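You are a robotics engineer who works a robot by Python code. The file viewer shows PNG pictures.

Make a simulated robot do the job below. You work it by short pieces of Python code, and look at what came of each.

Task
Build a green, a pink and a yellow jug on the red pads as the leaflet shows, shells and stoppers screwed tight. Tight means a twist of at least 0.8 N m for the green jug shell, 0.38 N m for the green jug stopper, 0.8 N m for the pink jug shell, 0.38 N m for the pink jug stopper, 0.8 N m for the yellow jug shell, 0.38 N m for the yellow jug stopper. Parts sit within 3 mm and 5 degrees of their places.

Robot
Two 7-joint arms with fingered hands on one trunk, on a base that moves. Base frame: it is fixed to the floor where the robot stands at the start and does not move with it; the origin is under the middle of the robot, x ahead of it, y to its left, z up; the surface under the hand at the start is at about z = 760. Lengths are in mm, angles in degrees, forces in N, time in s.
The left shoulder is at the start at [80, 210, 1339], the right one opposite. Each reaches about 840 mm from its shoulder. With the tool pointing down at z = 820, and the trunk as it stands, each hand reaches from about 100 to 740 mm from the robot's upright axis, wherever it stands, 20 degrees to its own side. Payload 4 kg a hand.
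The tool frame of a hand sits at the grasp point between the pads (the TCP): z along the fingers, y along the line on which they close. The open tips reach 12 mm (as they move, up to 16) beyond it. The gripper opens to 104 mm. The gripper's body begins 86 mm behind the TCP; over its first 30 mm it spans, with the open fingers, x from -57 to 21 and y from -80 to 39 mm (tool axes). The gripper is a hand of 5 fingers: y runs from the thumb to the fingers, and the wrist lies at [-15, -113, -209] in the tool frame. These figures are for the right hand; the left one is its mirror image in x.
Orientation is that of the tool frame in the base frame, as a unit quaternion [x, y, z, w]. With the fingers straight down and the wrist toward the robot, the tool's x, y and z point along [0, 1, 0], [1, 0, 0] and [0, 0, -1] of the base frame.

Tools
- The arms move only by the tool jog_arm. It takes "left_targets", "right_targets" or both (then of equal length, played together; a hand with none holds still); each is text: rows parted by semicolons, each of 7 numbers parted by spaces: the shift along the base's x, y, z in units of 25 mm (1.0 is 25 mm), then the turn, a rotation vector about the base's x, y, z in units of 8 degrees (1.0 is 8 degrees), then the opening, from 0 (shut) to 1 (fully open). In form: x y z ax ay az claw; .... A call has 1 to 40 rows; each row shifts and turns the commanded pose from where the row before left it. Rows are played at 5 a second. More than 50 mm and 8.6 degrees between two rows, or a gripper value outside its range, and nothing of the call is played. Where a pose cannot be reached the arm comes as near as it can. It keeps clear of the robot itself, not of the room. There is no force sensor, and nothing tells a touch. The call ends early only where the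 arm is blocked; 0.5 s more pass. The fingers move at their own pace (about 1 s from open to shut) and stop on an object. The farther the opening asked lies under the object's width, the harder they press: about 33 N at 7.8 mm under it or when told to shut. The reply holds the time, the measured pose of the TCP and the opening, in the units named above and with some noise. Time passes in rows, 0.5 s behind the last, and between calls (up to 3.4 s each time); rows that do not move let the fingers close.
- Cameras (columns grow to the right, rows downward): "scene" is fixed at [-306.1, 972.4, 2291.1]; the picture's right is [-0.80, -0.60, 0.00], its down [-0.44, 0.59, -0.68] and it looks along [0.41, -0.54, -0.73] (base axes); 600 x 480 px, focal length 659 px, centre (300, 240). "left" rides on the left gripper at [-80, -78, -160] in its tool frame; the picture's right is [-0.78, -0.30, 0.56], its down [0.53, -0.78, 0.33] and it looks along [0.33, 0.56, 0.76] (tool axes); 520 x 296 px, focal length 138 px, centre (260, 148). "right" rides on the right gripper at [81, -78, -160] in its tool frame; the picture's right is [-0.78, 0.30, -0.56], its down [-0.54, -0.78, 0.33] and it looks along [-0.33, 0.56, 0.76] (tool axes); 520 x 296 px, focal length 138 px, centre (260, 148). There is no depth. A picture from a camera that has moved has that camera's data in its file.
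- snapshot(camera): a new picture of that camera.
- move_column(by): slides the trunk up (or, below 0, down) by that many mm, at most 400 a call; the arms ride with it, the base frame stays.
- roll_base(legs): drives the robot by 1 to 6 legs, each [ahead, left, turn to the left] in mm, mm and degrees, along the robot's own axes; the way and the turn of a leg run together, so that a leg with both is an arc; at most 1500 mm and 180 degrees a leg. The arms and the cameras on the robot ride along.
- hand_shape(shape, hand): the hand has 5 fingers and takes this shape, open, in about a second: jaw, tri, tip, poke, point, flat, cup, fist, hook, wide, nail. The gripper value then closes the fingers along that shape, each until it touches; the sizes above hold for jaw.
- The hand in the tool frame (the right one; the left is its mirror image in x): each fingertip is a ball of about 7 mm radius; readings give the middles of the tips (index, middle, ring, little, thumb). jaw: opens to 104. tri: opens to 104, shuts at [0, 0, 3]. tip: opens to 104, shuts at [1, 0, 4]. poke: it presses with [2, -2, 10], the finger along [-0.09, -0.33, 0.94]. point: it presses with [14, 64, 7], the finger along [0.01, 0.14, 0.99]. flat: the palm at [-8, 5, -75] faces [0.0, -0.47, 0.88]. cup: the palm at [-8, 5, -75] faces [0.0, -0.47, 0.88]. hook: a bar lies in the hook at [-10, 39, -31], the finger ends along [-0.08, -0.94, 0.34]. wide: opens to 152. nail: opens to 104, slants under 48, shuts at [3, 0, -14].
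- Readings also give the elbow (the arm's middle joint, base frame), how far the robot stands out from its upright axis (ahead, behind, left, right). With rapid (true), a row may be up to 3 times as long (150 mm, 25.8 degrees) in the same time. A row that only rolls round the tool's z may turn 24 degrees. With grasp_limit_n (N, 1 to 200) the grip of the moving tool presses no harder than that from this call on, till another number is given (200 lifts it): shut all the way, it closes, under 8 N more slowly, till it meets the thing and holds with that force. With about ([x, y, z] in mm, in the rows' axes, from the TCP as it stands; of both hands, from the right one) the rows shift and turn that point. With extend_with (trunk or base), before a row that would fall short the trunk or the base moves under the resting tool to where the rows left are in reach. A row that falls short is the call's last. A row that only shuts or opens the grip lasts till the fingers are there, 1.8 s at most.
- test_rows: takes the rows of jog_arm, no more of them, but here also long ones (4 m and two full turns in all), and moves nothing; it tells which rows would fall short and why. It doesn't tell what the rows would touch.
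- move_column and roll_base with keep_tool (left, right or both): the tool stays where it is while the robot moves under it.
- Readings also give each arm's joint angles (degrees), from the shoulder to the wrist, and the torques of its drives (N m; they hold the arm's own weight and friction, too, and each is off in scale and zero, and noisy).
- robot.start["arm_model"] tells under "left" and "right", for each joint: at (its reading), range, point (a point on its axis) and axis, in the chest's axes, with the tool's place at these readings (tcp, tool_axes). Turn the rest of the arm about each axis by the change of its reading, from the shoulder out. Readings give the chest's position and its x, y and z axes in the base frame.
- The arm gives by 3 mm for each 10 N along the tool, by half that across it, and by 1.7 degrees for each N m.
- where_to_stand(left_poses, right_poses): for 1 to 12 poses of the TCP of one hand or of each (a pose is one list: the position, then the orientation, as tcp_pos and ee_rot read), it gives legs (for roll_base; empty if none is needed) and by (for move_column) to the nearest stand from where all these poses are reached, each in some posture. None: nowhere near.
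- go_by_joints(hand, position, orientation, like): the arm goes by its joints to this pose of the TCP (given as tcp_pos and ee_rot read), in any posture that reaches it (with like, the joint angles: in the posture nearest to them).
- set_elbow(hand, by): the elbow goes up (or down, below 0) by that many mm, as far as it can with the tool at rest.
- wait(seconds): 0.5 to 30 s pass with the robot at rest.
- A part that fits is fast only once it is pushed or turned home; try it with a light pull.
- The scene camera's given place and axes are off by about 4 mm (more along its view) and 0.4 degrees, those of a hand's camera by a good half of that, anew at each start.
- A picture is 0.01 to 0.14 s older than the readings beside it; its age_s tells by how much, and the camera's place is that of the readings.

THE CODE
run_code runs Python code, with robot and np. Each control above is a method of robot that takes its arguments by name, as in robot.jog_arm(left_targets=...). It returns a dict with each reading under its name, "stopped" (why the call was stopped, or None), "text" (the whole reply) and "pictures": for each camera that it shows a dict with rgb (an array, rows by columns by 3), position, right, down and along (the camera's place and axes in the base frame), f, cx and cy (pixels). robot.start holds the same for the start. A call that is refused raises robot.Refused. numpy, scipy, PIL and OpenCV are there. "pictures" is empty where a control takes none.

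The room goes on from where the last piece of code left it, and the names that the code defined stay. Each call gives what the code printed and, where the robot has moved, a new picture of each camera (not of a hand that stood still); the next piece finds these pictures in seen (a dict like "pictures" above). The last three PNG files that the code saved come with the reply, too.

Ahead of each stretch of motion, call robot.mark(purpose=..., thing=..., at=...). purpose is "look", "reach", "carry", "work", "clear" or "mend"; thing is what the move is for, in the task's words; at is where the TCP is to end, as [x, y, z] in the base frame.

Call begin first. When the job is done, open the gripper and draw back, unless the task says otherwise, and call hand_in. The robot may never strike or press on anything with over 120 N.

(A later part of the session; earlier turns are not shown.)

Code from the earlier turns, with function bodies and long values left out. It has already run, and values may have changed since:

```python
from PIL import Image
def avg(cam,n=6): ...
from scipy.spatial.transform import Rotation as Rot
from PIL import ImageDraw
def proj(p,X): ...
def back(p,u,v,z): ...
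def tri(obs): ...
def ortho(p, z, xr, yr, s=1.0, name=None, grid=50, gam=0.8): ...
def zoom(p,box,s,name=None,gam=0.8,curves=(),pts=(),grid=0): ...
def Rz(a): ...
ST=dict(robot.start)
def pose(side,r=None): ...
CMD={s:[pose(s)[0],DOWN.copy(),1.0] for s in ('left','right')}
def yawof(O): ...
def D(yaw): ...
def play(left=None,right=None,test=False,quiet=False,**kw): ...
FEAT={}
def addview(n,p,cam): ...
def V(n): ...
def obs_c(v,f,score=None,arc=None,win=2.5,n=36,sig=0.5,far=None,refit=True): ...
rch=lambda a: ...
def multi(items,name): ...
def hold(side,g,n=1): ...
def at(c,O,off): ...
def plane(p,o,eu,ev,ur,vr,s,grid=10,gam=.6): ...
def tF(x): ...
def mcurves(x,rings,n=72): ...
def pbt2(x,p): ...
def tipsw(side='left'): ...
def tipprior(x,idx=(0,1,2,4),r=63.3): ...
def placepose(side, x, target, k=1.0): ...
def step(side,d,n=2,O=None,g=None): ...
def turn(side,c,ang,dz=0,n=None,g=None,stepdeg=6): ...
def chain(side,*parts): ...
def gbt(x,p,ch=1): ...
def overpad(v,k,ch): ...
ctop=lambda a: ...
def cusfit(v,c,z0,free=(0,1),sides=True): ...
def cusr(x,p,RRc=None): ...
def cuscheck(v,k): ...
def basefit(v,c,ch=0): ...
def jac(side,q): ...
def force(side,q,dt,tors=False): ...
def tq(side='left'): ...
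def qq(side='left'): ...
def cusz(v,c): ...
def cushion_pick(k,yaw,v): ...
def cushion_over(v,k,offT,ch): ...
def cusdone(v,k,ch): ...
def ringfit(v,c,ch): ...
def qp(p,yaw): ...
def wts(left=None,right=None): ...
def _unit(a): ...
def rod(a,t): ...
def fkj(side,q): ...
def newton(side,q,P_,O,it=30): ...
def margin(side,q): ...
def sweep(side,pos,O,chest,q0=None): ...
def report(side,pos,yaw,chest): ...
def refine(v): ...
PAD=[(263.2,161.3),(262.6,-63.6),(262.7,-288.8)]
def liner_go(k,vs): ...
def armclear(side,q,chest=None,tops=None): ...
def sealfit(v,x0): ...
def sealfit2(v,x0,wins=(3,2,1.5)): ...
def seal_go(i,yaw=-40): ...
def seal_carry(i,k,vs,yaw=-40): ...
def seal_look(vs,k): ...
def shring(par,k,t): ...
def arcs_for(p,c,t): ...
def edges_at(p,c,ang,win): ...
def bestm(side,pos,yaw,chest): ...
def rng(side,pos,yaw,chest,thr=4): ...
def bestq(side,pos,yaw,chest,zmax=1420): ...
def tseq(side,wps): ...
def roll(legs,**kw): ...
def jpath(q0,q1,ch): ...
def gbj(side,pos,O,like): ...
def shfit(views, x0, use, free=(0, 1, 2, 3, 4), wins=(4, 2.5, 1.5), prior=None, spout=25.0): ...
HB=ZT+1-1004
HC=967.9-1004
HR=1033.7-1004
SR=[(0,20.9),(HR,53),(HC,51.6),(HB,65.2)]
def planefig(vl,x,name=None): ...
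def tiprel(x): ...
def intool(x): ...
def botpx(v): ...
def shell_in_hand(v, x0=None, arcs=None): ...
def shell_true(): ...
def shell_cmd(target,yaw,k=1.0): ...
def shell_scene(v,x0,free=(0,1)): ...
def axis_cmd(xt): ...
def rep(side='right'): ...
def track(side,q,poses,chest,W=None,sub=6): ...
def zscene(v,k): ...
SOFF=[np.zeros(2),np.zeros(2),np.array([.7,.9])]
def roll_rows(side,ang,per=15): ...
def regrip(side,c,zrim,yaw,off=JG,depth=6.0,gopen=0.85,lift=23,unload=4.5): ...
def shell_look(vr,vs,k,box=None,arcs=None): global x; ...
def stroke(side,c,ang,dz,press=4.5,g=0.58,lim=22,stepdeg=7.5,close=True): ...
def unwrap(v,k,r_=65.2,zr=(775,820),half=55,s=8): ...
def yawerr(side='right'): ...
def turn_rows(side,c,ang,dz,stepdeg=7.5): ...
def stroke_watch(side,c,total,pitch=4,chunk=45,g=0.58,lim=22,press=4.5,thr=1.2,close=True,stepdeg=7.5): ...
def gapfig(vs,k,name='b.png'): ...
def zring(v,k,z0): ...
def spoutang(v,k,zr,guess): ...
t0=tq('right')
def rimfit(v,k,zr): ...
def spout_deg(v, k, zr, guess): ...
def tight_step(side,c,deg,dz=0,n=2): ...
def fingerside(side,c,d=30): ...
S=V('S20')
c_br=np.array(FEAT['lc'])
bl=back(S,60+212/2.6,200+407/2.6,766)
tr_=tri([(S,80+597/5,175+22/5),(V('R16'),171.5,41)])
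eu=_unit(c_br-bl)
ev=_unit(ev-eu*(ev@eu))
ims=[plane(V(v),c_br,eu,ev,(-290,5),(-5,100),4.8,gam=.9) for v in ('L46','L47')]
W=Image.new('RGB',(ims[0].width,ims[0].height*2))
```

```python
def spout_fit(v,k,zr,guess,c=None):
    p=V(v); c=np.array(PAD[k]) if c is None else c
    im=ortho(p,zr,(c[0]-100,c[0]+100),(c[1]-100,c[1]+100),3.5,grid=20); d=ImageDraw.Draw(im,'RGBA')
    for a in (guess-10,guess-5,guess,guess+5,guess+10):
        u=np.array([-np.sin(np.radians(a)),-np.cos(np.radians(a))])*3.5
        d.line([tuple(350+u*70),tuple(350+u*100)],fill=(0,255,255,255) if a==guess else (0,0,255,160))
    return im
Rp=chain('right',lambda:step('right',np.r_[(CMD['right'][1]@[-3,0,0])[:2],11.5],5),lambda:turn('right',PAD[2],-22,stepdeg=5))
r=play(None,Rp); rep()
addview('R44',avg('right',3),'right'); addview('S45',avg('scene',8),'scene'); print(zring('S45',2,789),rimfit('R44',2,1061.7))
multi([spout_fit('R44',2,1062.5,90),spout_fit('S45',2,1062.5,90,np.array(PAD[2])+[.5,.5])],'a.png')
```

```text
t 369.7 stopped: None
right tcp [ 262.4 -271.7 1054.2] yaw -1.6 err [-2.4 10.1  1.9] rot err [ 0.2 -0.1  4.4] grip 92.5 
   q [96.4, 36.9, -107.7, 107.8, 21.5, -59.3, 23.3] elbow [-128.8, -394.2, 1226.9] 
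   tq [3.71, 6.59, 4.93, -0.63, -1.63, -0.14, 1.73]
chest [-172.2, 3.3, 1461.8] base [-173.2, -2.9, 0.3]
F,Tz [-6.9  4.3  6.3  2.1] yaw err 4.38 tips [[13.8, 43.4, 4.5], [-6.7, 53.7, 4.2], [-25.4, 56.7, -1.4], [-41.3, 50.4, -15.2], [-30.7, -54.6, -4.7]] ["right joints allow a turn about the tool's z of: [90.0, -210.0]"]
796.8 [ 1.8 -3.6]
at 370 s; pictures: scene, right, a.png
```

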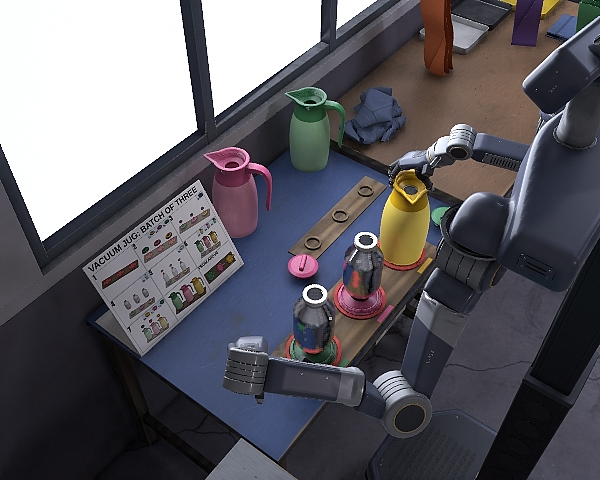

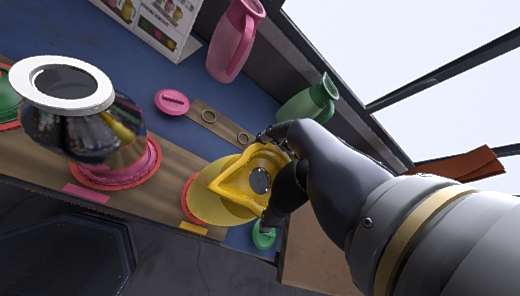

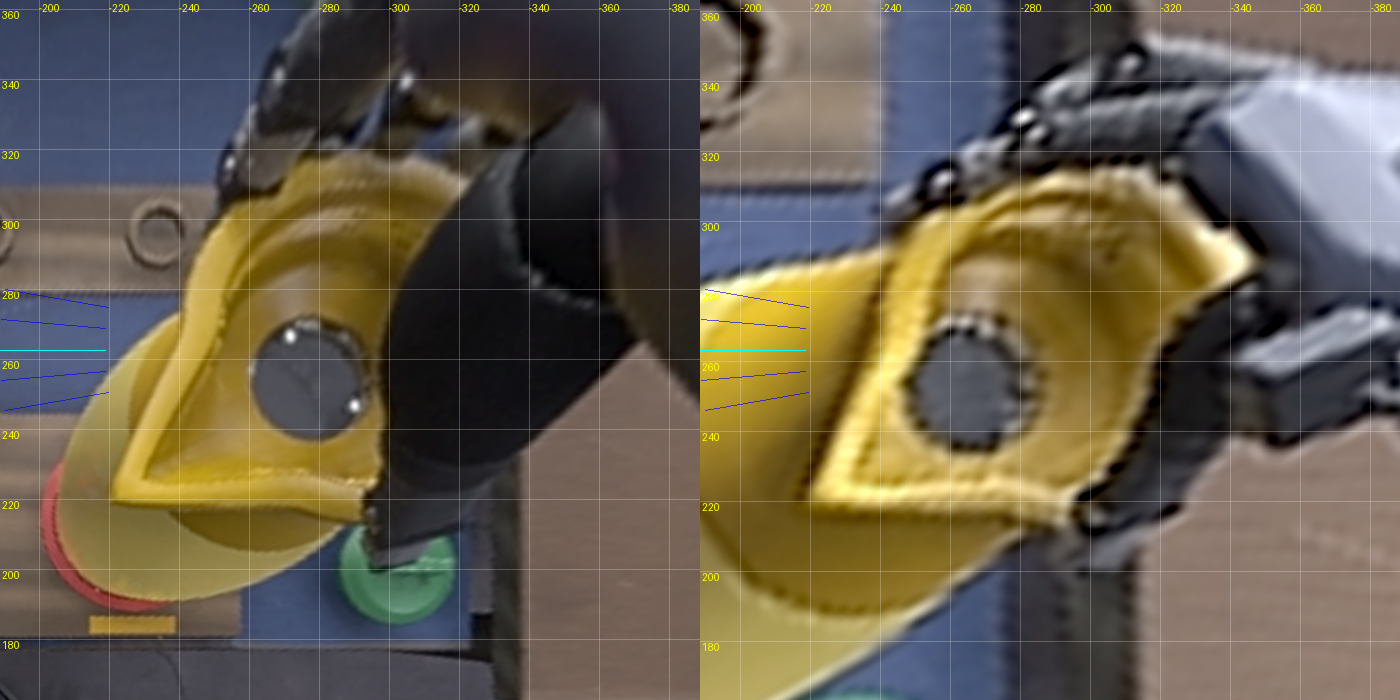

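```python
robot.mark(purpose="mend",thing="yellow jug shell",at=[260,-283,1056])
Rp=turn('right',np.array(PAD[2])+[2,0],21,stepdeg=5,dz=-1)
r=play(None,Rp); rep()
addview('R45',avg('right',3),'right'); addview('S46',avg('scene',8),'scene'); print(zring('S46',2,790),rimfit('R45',2,1061.7))
multi([spout_fit('R45',2,1062.5,120),spout_fit('S46',2,1062.5,120,np.array(PAD[2])+[.5,.5])],'a.png')
gapfig(('S38','S40','S44','S45','S46'),2)
```

```text
t 371.2 stopped: None
right tcp [ 259.8 -278.8 1056.2] yaw 15.3 err [-2.5  3.5  4.9] rot err [-0.5  1.2  0.3] grip 98.2 
   q [92.1, 48.7, -106.8, 104.1, 42.7, -51.6, 5.7] elbow [-119.1, -437.4, 1267.5] 
   tq [1.33, 5.87, 1.72, 0.16, -0.94, 0.99, -0.12]
chest [-173.5, 1.3, 1462.8] base [-173.2, -2.9, 0.3]
F,Tz [-10.    1.   12.1  -0.2] yaw err 0.27 tips [[8.4, 47.8, 4.1], [-11.3, 51.8, 4.4], [-29.0, 51.5, 1.0], [-41.3, 50.4, -15.2], [-8.1, -58.9, 0.9]] ["right joints allow a turn about the tool's z of: [110.0, -190.0]"]
794.2 [-1.1 -1.9]
at 371 s; pictures: scene, right, a.png, b.png
```

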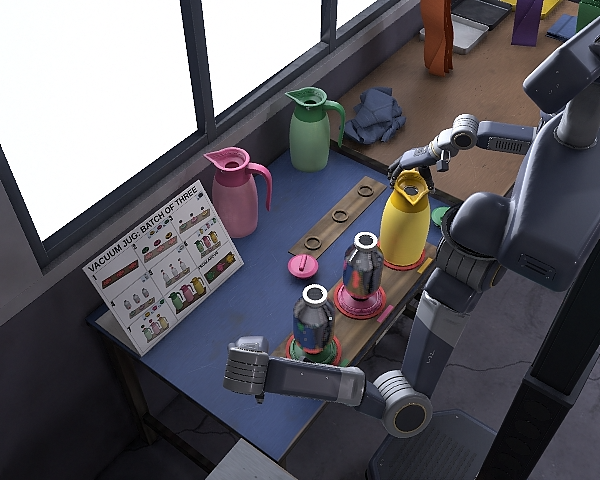

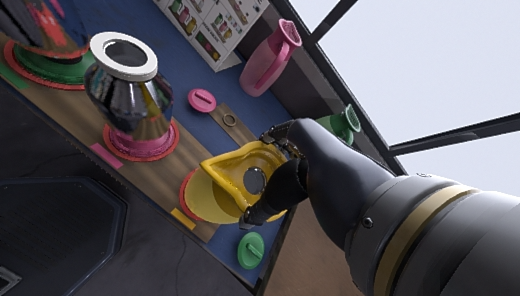

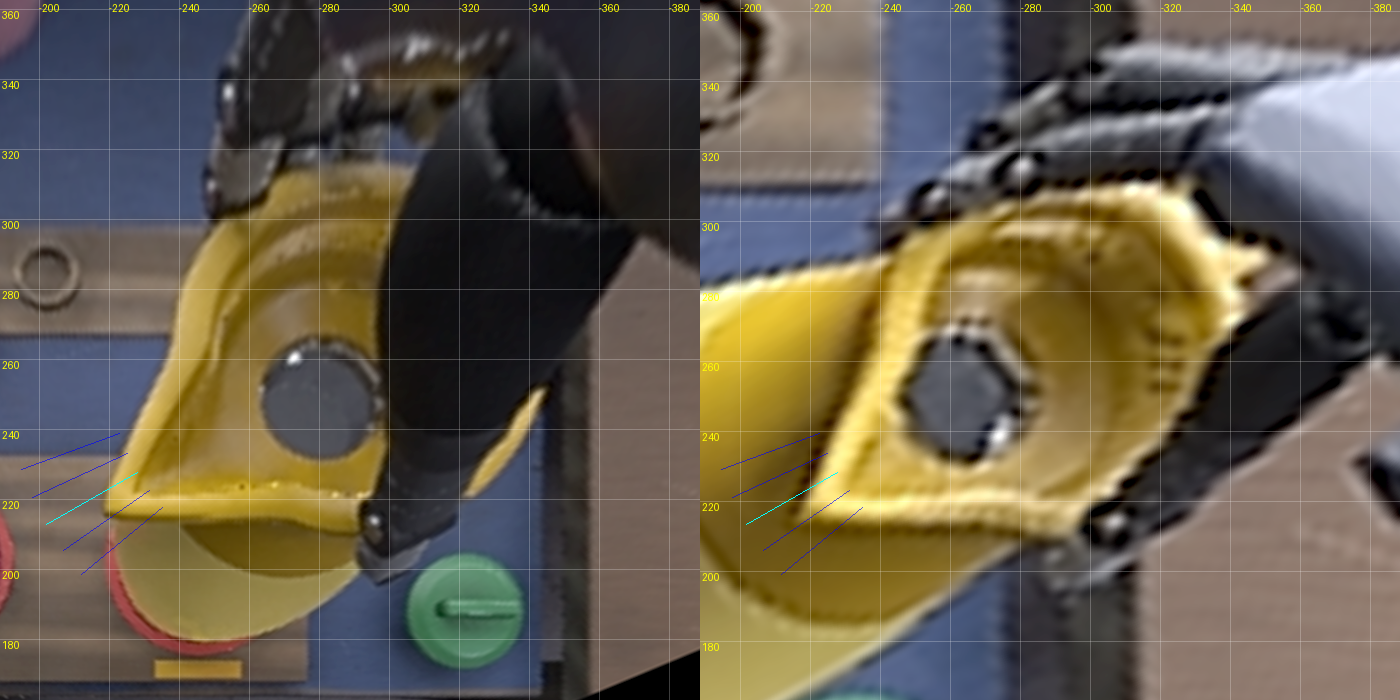

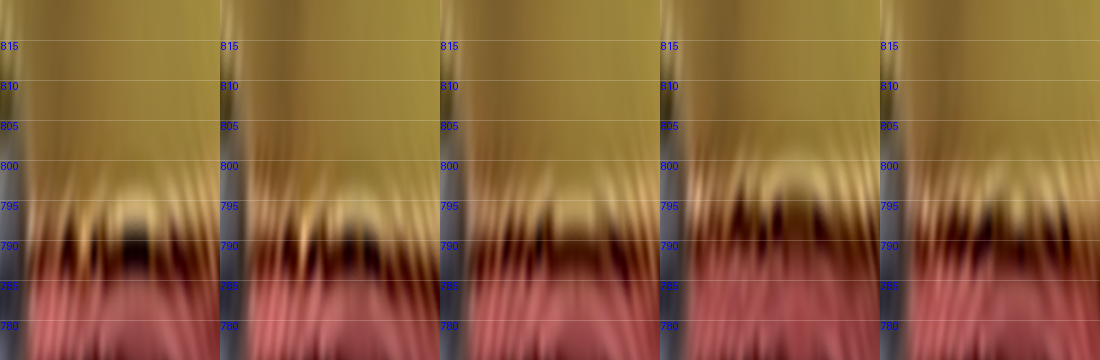

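```python
r=play(None,chain('right',lambda:step('right',(0,0,4),1),lambda:hold('right',0.85,1))); t0=tq('right')
addview('R46',avg('right',5),'right'); addview('S47',avg('scene',10),'scene'); print(zring('S47',2,790),rimfit('R46',2,1061.7))
multi([spout_fit('R46',2,1062.5,120),spout_fit('S47',2,1062.5,120,np.array(PAD[2])+[.5,.5])],'a.png')
gapfig(('S38','S40','S44','S45','S46','S47'),2)
multi([zoom(V(v),(365,160,445,280),5.5) for v in ('S40','S47')]+[zoom(V('R46'),(150,150,250,250),6.6)],'c.png')
```

```text
t 372.9 stopped: None
right tcp [ 261.9 -280.2 1053.5] yaw 14.9 err [-0.4  2.1 -1.8] rot err [ 0.2 -0.1 -0.1] grip 129.4 
   q [94.1, 48.0, -108.0, 104.3, 42.1, -49.6, 5.1] elbow [-126.4, -434.3, 1265.2] 
   tq [0.19, 5.79, 3.0, 3.77, -0.04, 0.93, 0.16]
chest [-170.9, 0.3, 1461.8] base [-173.2, -3.0, 0.3]
789.7 [-2.2  0.6]
at 373 s; pictures: scene, right, a.png, b.png, c.png
```

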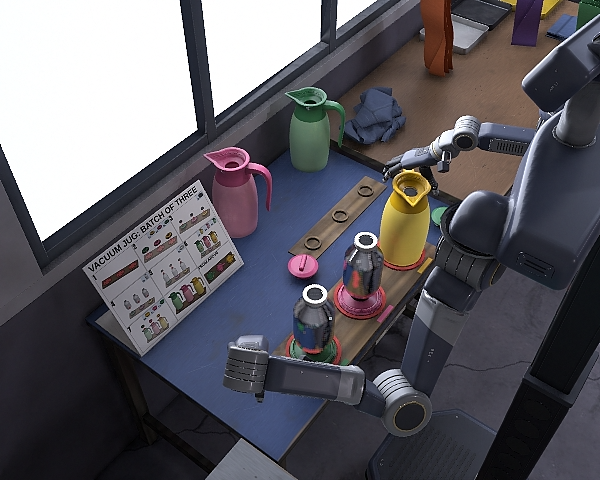

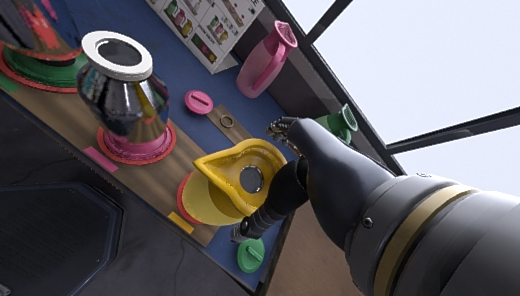

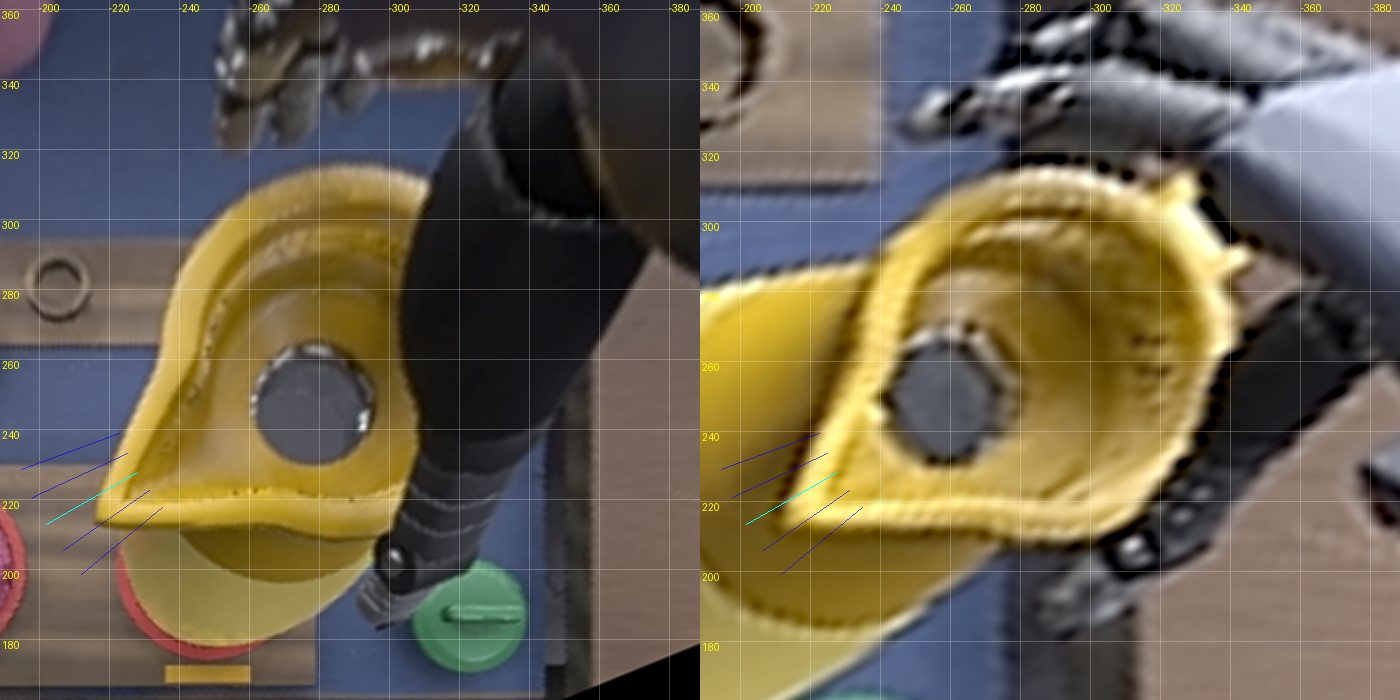

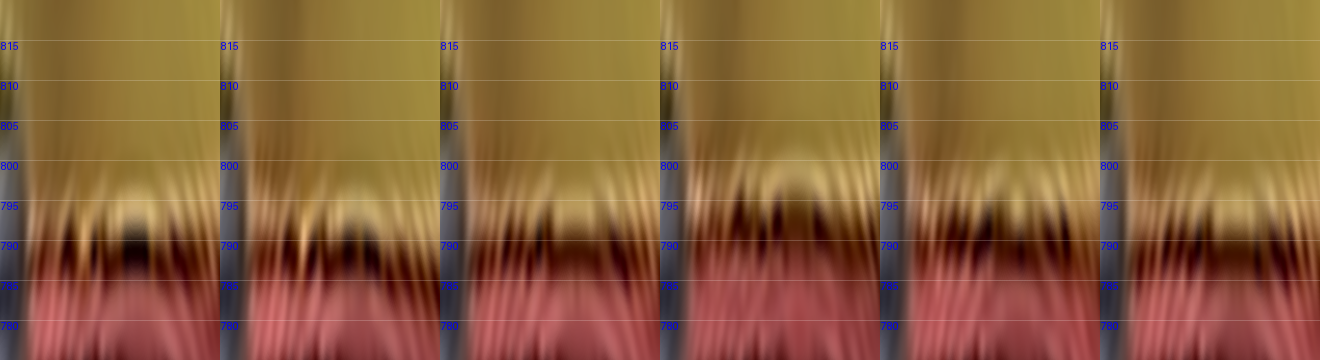

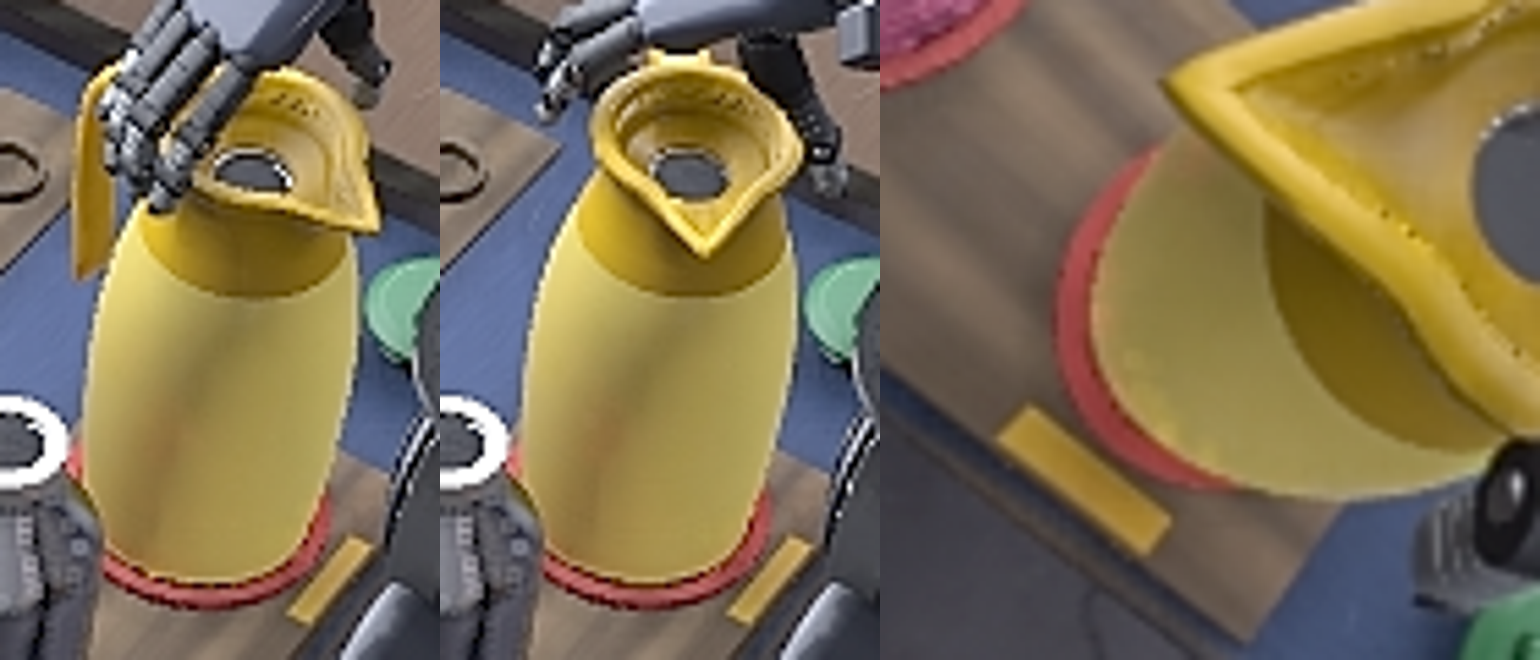

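```python
robot.mark(purpose="carry",thing="yellow jug",at=[262,-285,1057])
g=at((*PAD[2],1058.0),D(15),(-5,-1.5,0))+[0.3,-1.5,0]
r=play(None,chain('right',lambda:step('right',g-CMD['right'][0],1,O=D(15),g=0.78),lambda:hold('right',0.5,1),lambda:step('right',(0,0,17),4)),grasp_limit_n=40); rep()
addview('R47',avg('right',3),'right'); addview('S48',avg('scene',8),'scene'); print(zring('S48',2,799))
multi([zoom(V(v),(365,160,445,280),5.5) for v in ('S47','S48')]+[zoom(V('R47'),(150,130,290,250),5)],'a.png')
```

```text
t 375.1 stopped: None
right tcp [ 264.3 -284.8 1070.7] yaw 14.9 err [ 1.1  0.3 -4.3] rot err [ 0.3  0.  -0.1] grip 97.5 
   q [93.1, 49.8, -105.2, 106.2, 44.3, -52.2, 5.6] elbow [-124.4, -443.8, 1274.3] 
   tq [0.07, 6.64, 4.44, 4.84, -0.03, 1.49, 0.2]
chest [-170.1, 0.3, 1461.9] base [-173.2, -2.9, 0.3]
F,Tz [-0.3  0.3 -4.5  0. ] yaw err -0.14 tips [[6.0, 55.7, 3.6], [-11.2, 52.7, 4.6], [-27.6, 48.1, 0.6], [-43.5, 45.7, -14.1], [0.0, -59.1, 1.9]] ["right joints allow a turn about the tool's z of: [100.0, -190.0]"]
804.8
at 375 s; pictures: scene, right, a.png
```

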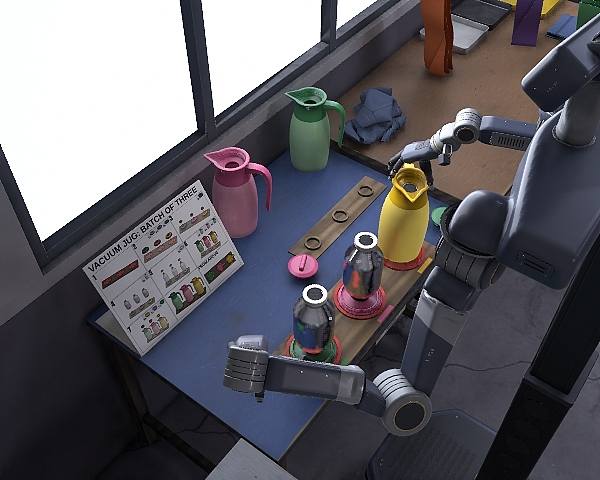

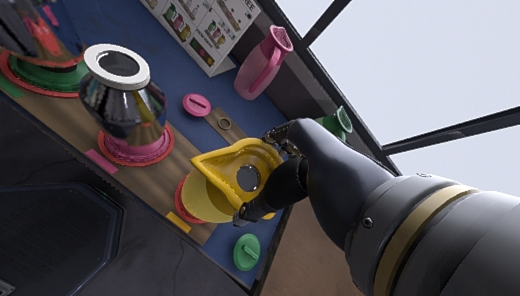

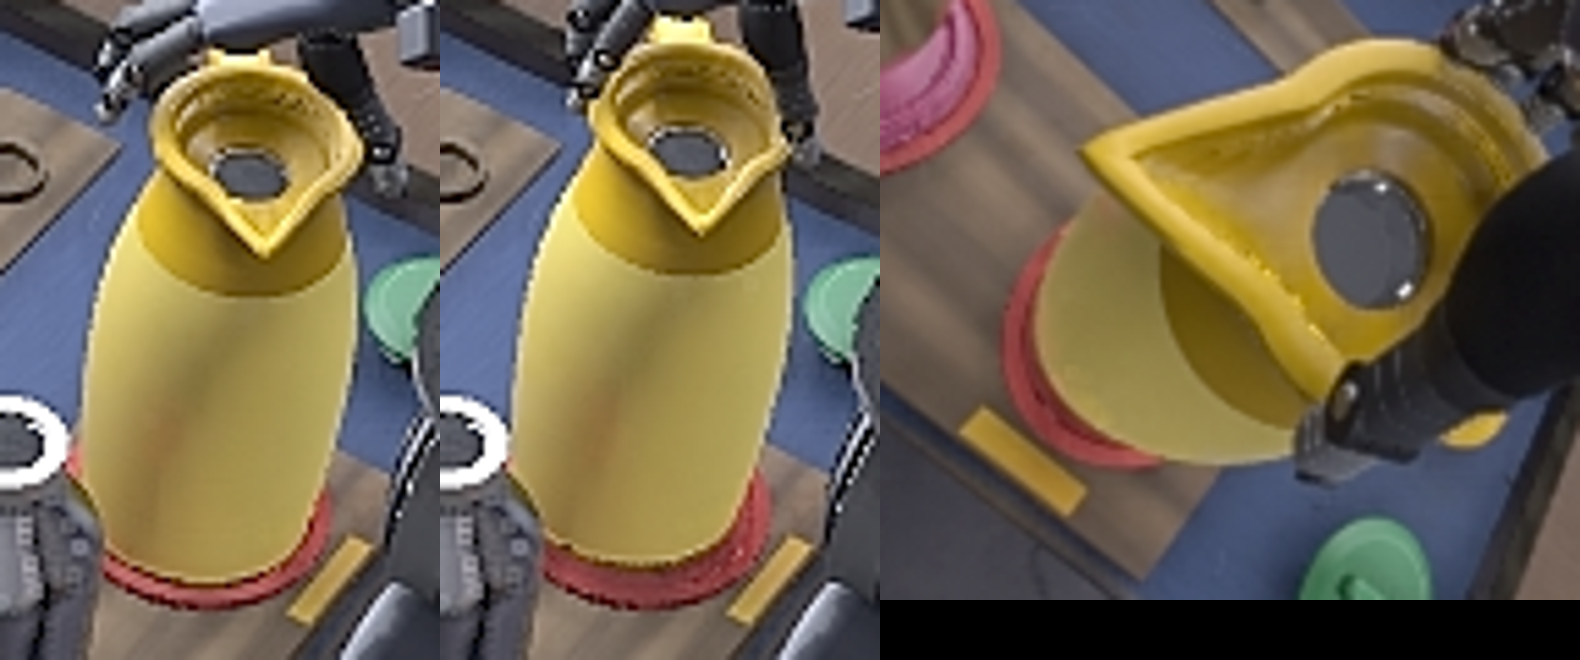

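```python
def jugfit(vr,vs,k,x0,spout,free=(0,1,2,3,4),name=None):
    p=V(vr); a=np.degrees(np.arctan2(*(p['position'][:2]-PAD[k])[::-1]))
    obs_c(vr,'pad%d'%k,rch,arc=(a-60,a+60),n=50); refine(vr); p=V(vr)
    s=dict(V(vs)); s['position']=s['position']-np.r_[SOFF[k],0]; b=np.degrees(np.arctan2(*(s['position'][:2]-PAD[k])[::-1]))
    def cut(a0,a1,bad):
        an=np.arange(a0,a1+1,5.); ok=np.ones(len(an),bool)
        for c,w in bad: ok&=np.abs((an-c+180)%360-180)>w
        out=[];i=0
        while i<len(an):
            if ok[i]:
                j=i
                while j+1<len(an) and ok[j+1]: j+=1
                if j-i>=2: out.append((an[i],an[j]))
                i=j+1
            else: i+=1
        return out
    ur=[(HC,51.6,ar) for ar in cut(a-45,a+35,[(spout+180,25)])]+[(HB,65.2,ar) for ar in cut(a-40,a+35,[])]
    us=[(HC,51.6,ar) for ar in cut(b-65,b+65,[(spout+180,25)])]+[(HB,65.2,ar) for ar in cut(b-(35 if k>0 else 70),b+70,[])]
    x,info=shfit([p,s],x0,[ur,us],free=free,wins=(2.5,1.5,1.2))
    top=x[:3]+tF(x)@[0,0,HR]; bot=x[:3]+tF(x)@[0,0,HB-1]
    print(vr,vs,'top',np.round(top-np.r_[PAD[k],0],1),'foot',np.round(bot-np.r_[PAD[k],0],1),'tilt',np.round(x[3:],2),info)
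    if name:
        u=proj(s,np.r_[PAD[k],950]).astype(int)
        multi([zoom(p,(130,90,310,270),4.4,curves=mcurves(x,SR[1:])),zoom(s,(u[0]-60,u[1]-65,u[0]+60,u[1]+65),6,curves=mcurves(x,SR[1:]))],name)
    return x
x0=jugfit('R46','S47',2,(*PAD[2],1032.5,0,0),123)
x0=jugfit('R39a','S40',2,(*PAD[2],1032.5,0,0),162)
x=jugfit('R47','S48',2,(*PAD[2],1046,0,-1),123,name='a.png')
```

```text
R46 S47 top [  -2.6    0.7 1062.8] foot [  0.2  -0.4 790.4] tilt [-0.2 -0.6] (77, 0.65)
R39a S40 top [  -3.8   -0.1 1062.4] foot [ -0.7   1.1 790. ] tilt [ 0.2 -0.7] (76, 0.74)
R47 S48 top [  -0.     0.7 1077.1] foot [  5.8   3.3 804.7] tilt [ 0.6 -1.2] (76, 0.62)
at 375 s; pictures: a.png
```

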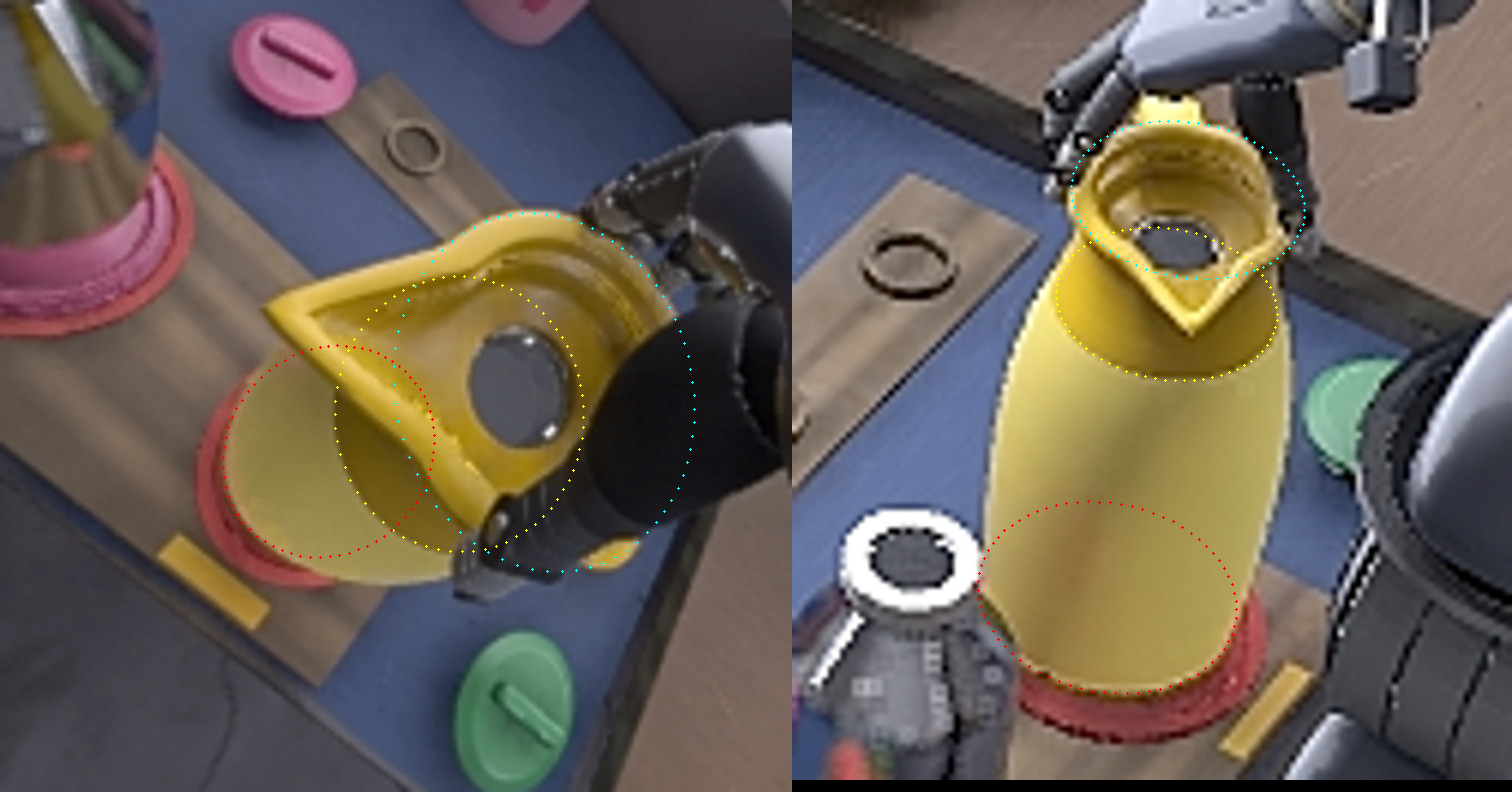

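```python
JB_T=np.array([-3.2,0.3]); JB_F=np.array([-0.2,0.3])
def jug_fix(side,x,k,dyaw=0,dz=0,n=5):
    top=x[:3]+tF(x)@[0,0,HR]-np.r_[JB_T,0]; bot=x[:3]+tF(x)@[0,0,HB-1]-np.r_[JB_F,0]
    ax=np.cross(_unit(top-bot),[0,0,1]); R=Rz(dyaw)@Rot.from_rotvec(ax).as_matrix()
    p,O,g=CMD[side]; e=np.zeros(3)
    newtop=np.r_[PAD[k],top[2]+dz]; pn=newtop+R@(p-top)
    return step(side,pn-p,n,O=R@O)
r=play(None,jug_fix('right',x,2,-33.5,-6,n=6)); rep()
addview('R48',avg('right',3),'right'); addview('S49',avg('scene',8),'scene')
x=jugfit('R48','S49',2,(*PAD[2],1040,0,-.6),90,name='a.png')
multi([spout_fit('R48',2,x[2]+HR,90),spout_fit('S49',2,x[2]+HR,90,np.array(PAD[2])+[.5,.5])],'b.png')
```

```text
t 377.1 stopped: None
right tcp [ 263.9 -284.1 1067.5] yaw -18.6 err [ 1.7  0.4 -1.5] rot err [-0.1 -0.4 -0.1] grip 98.6 
   q [93.7, 31.8, -105.0, 110.7, 7.9, -71.3, 40.3] elbow [-121.5, -372.8, 1207.7] 
   tq [-0.14, 4.77, 2.97, 5.54, -0.85, 1.15, 0.15]
chest [-170.1, -0.2, 1459.9] base [-173.2, -2.9, 0.3]
F,Tz [ 0.5  0.2 -4.8 -0.1] yaw err -0.05 tips [[6.6, 54.6, 3.4], [-10.7, 53.5, 3.9], [-27.6, 48.1, 0.6], [-42.8, 46.7, -13.7], [-1.0, -59.0, 1.8]] ["right joints allow a turn about the tool's z of: [70.0, -220.0]"]
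R48 S49 top [  -2.5    3.  1071.3] foot [  1.2   3.4 798.9] tilt [ 0.1 -0.8] (76, 0.76)
at 377 s; pictures: scene, right, a.png, b.png
```

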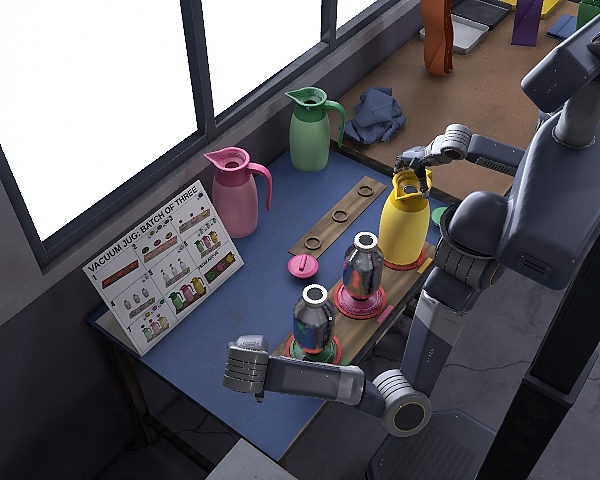

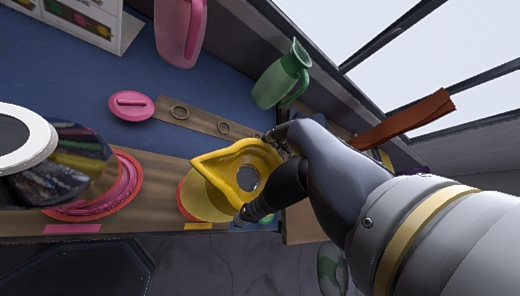

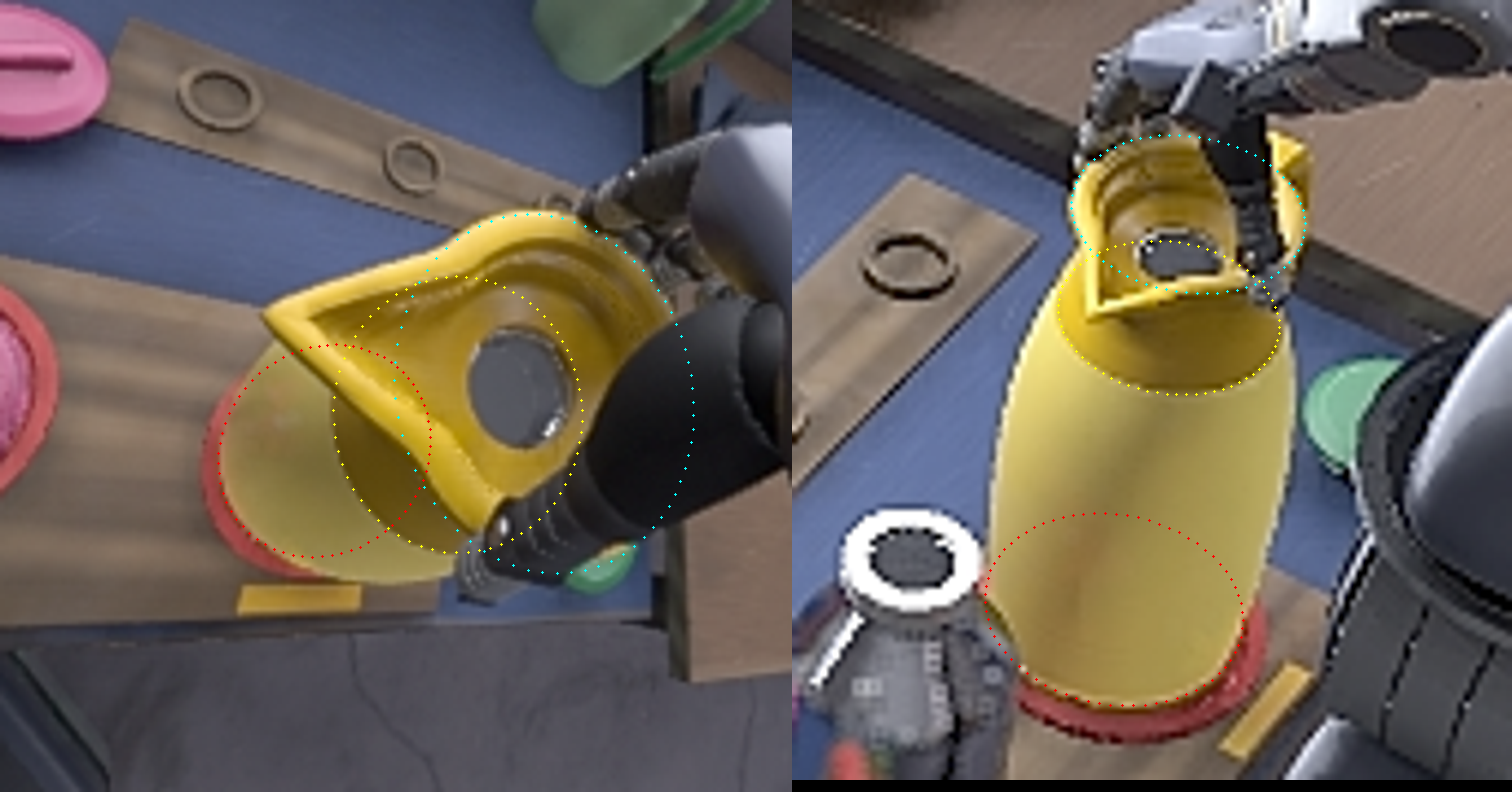

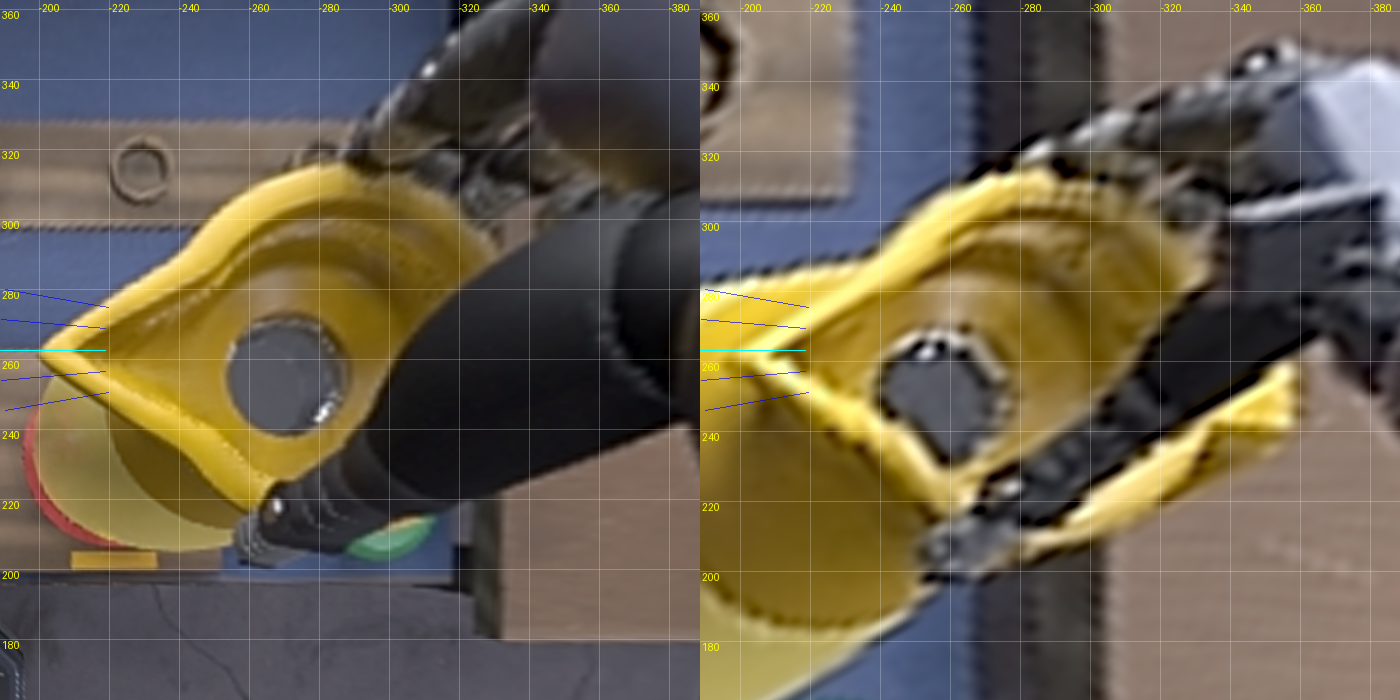

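```python
r=play(None,chain('right',lambda:step('right',(-1.2,-2.7,-2),2),lambda:step('right',(0,0,-13),6))); rep()
addview('R49',avg('right',3),'right'); addview('S50',avg('scene',8),'scene')
x=jugfit('R49','S50',2,(*PAD[2],1033,0,-.6),90,name='a.png'); gapfig(('S40','S47','S49','S50'),2)
```

```text
t 379.1 stopped: None
right tcp [ 262.5 -285.1 1059.2] yaw -18.3 err [1.5 2.1 5.2] rot err [-0.1 -0.4  0.2] grip 99.1 
   q [95.0, 31.8, -106.7, 109.4, 7.4, -69.1, 40.2] elbow [-122.3, -371.8, 1210.5] 
   tq [0.11, 3.57, 0.72, 1.49, -0.01, -0.27, 0.02]
chest [-171.1, 1.7, 1461.2] base [-173.2, -2.9, 0.3]
F,Tz [ 2.3 -0.1  6.7 -0. ] yaw err 0.20 tips [[6.4, 55.3, 4.5], [-11.3, 52.9, 4.1], [-27.6, 48.1, 0.6], [-42.2, 46.1, -14.1], [-0.1, -58.5, 2.6]] ["right joints allow a turn about the tool's z of: [70.0, -220.0]"]
R49 S50 top [  -2.9    2.5 1064.3] foot [ -0.1  -0.  791.9] tilt [-0.5 -0.6] (76, 0.67)
at 379 s; pictures: scene, right, a.png, b.png
```

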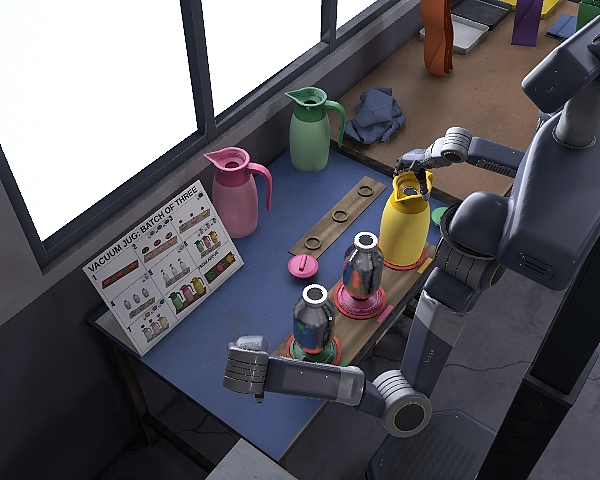

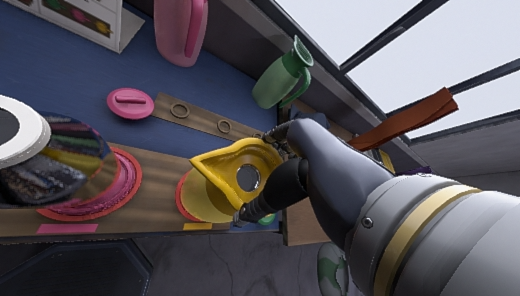

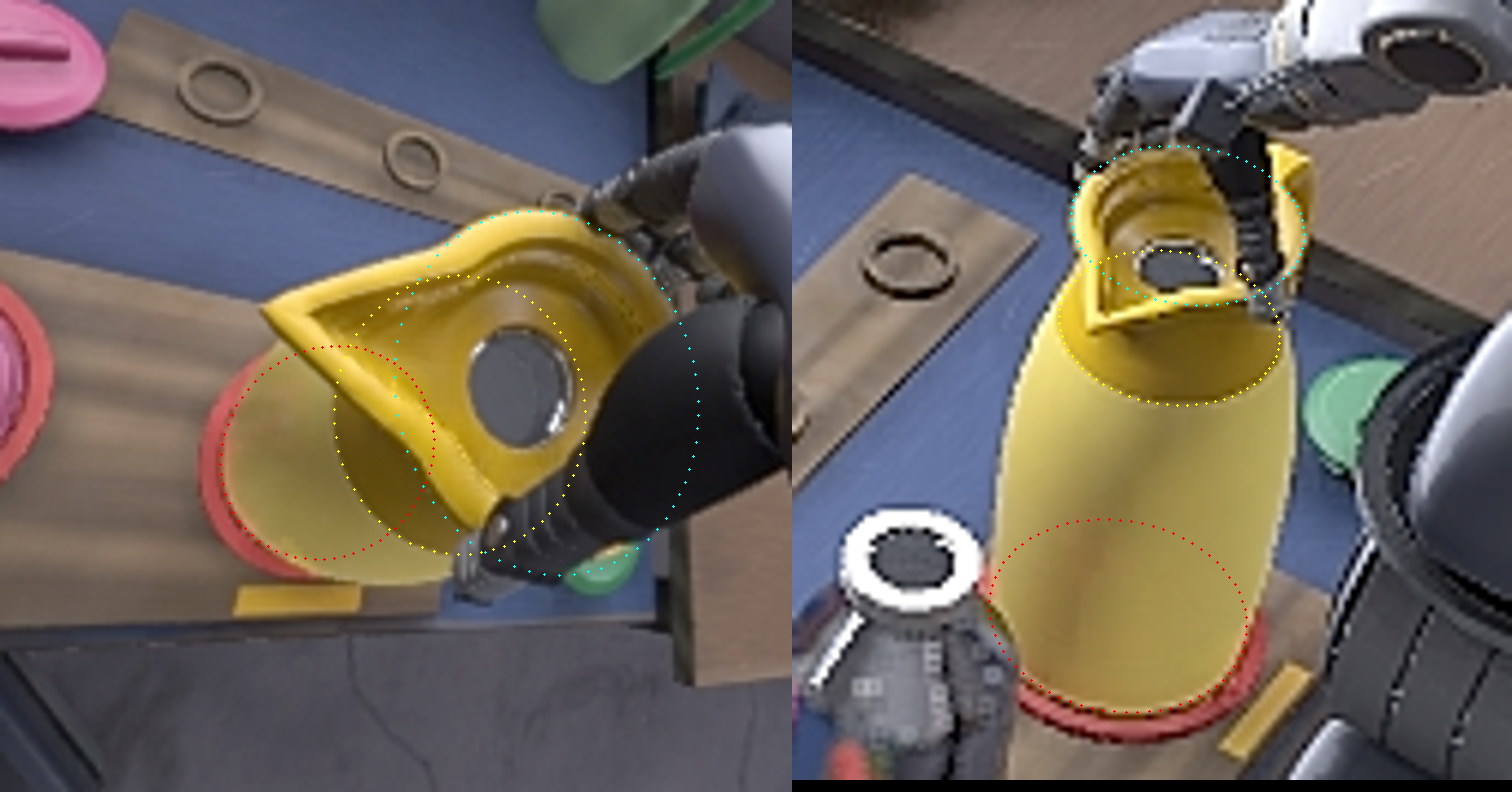

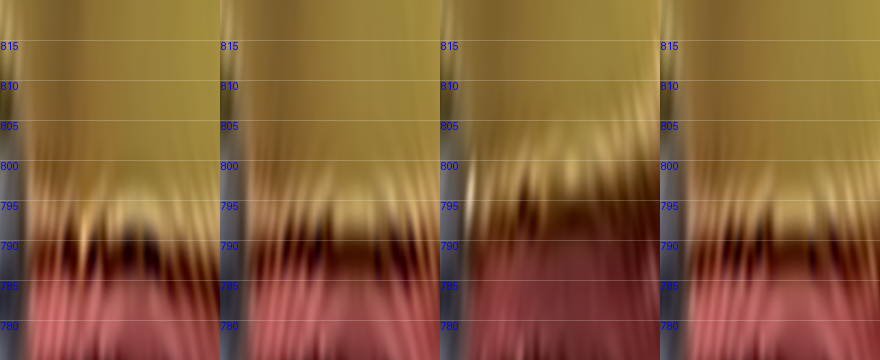

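```python
robot.mark(purpose="clear",thing="yellow jug",at=[262,-285,1100])
r=play(None,chain('right',lambda:step('right',(0,-1,4),1),lambda:hold('right',0.85,1)))
addview('R50',avg('right',4),'right'); addview('S51',avg('scene',10),'scene'); print(zring('S51',2,790))
x=jugfit('R50','S51',2,(*PAD[2],1033,0,-.6),90); gapfig(('S40','S47','S50','S51'),2)
multi([spout_fit('R50',2,x[2]+HR,90),spout_fit('S51',2,x[2]+HR,90,np.array(PAD[2])+[.5,.5])],'a.png')
```

```text
t 381.0 stopped: None
right tcp [ 262.4 -287.3 1056.8] yaw -18.4 err [ 1.4  0.9 -1.2] rot err [-0.1 -0.3  0.1] grip 129.1 
   q [95.6, 32.0, -107.1, 109.3, 7.5, -68.9, 40.2] elbow [-128.6, -370.3, 1211.8] 
   tq [0.23, 4.16, 1.81, 4.34, -0.48, 0.75, 0.16]
chest [-169.9, 0.3, 1460.8] base [-173.2, -2.9, 0.3]
789.7
R50 S51 top [  -1.3    2.9 1064.3] foot [ -0.    0.1 791.9] tilt [-0.6 -0.3] (75, 0.66)
at 381 s; pictures: scene, right, b.png, a.png
```

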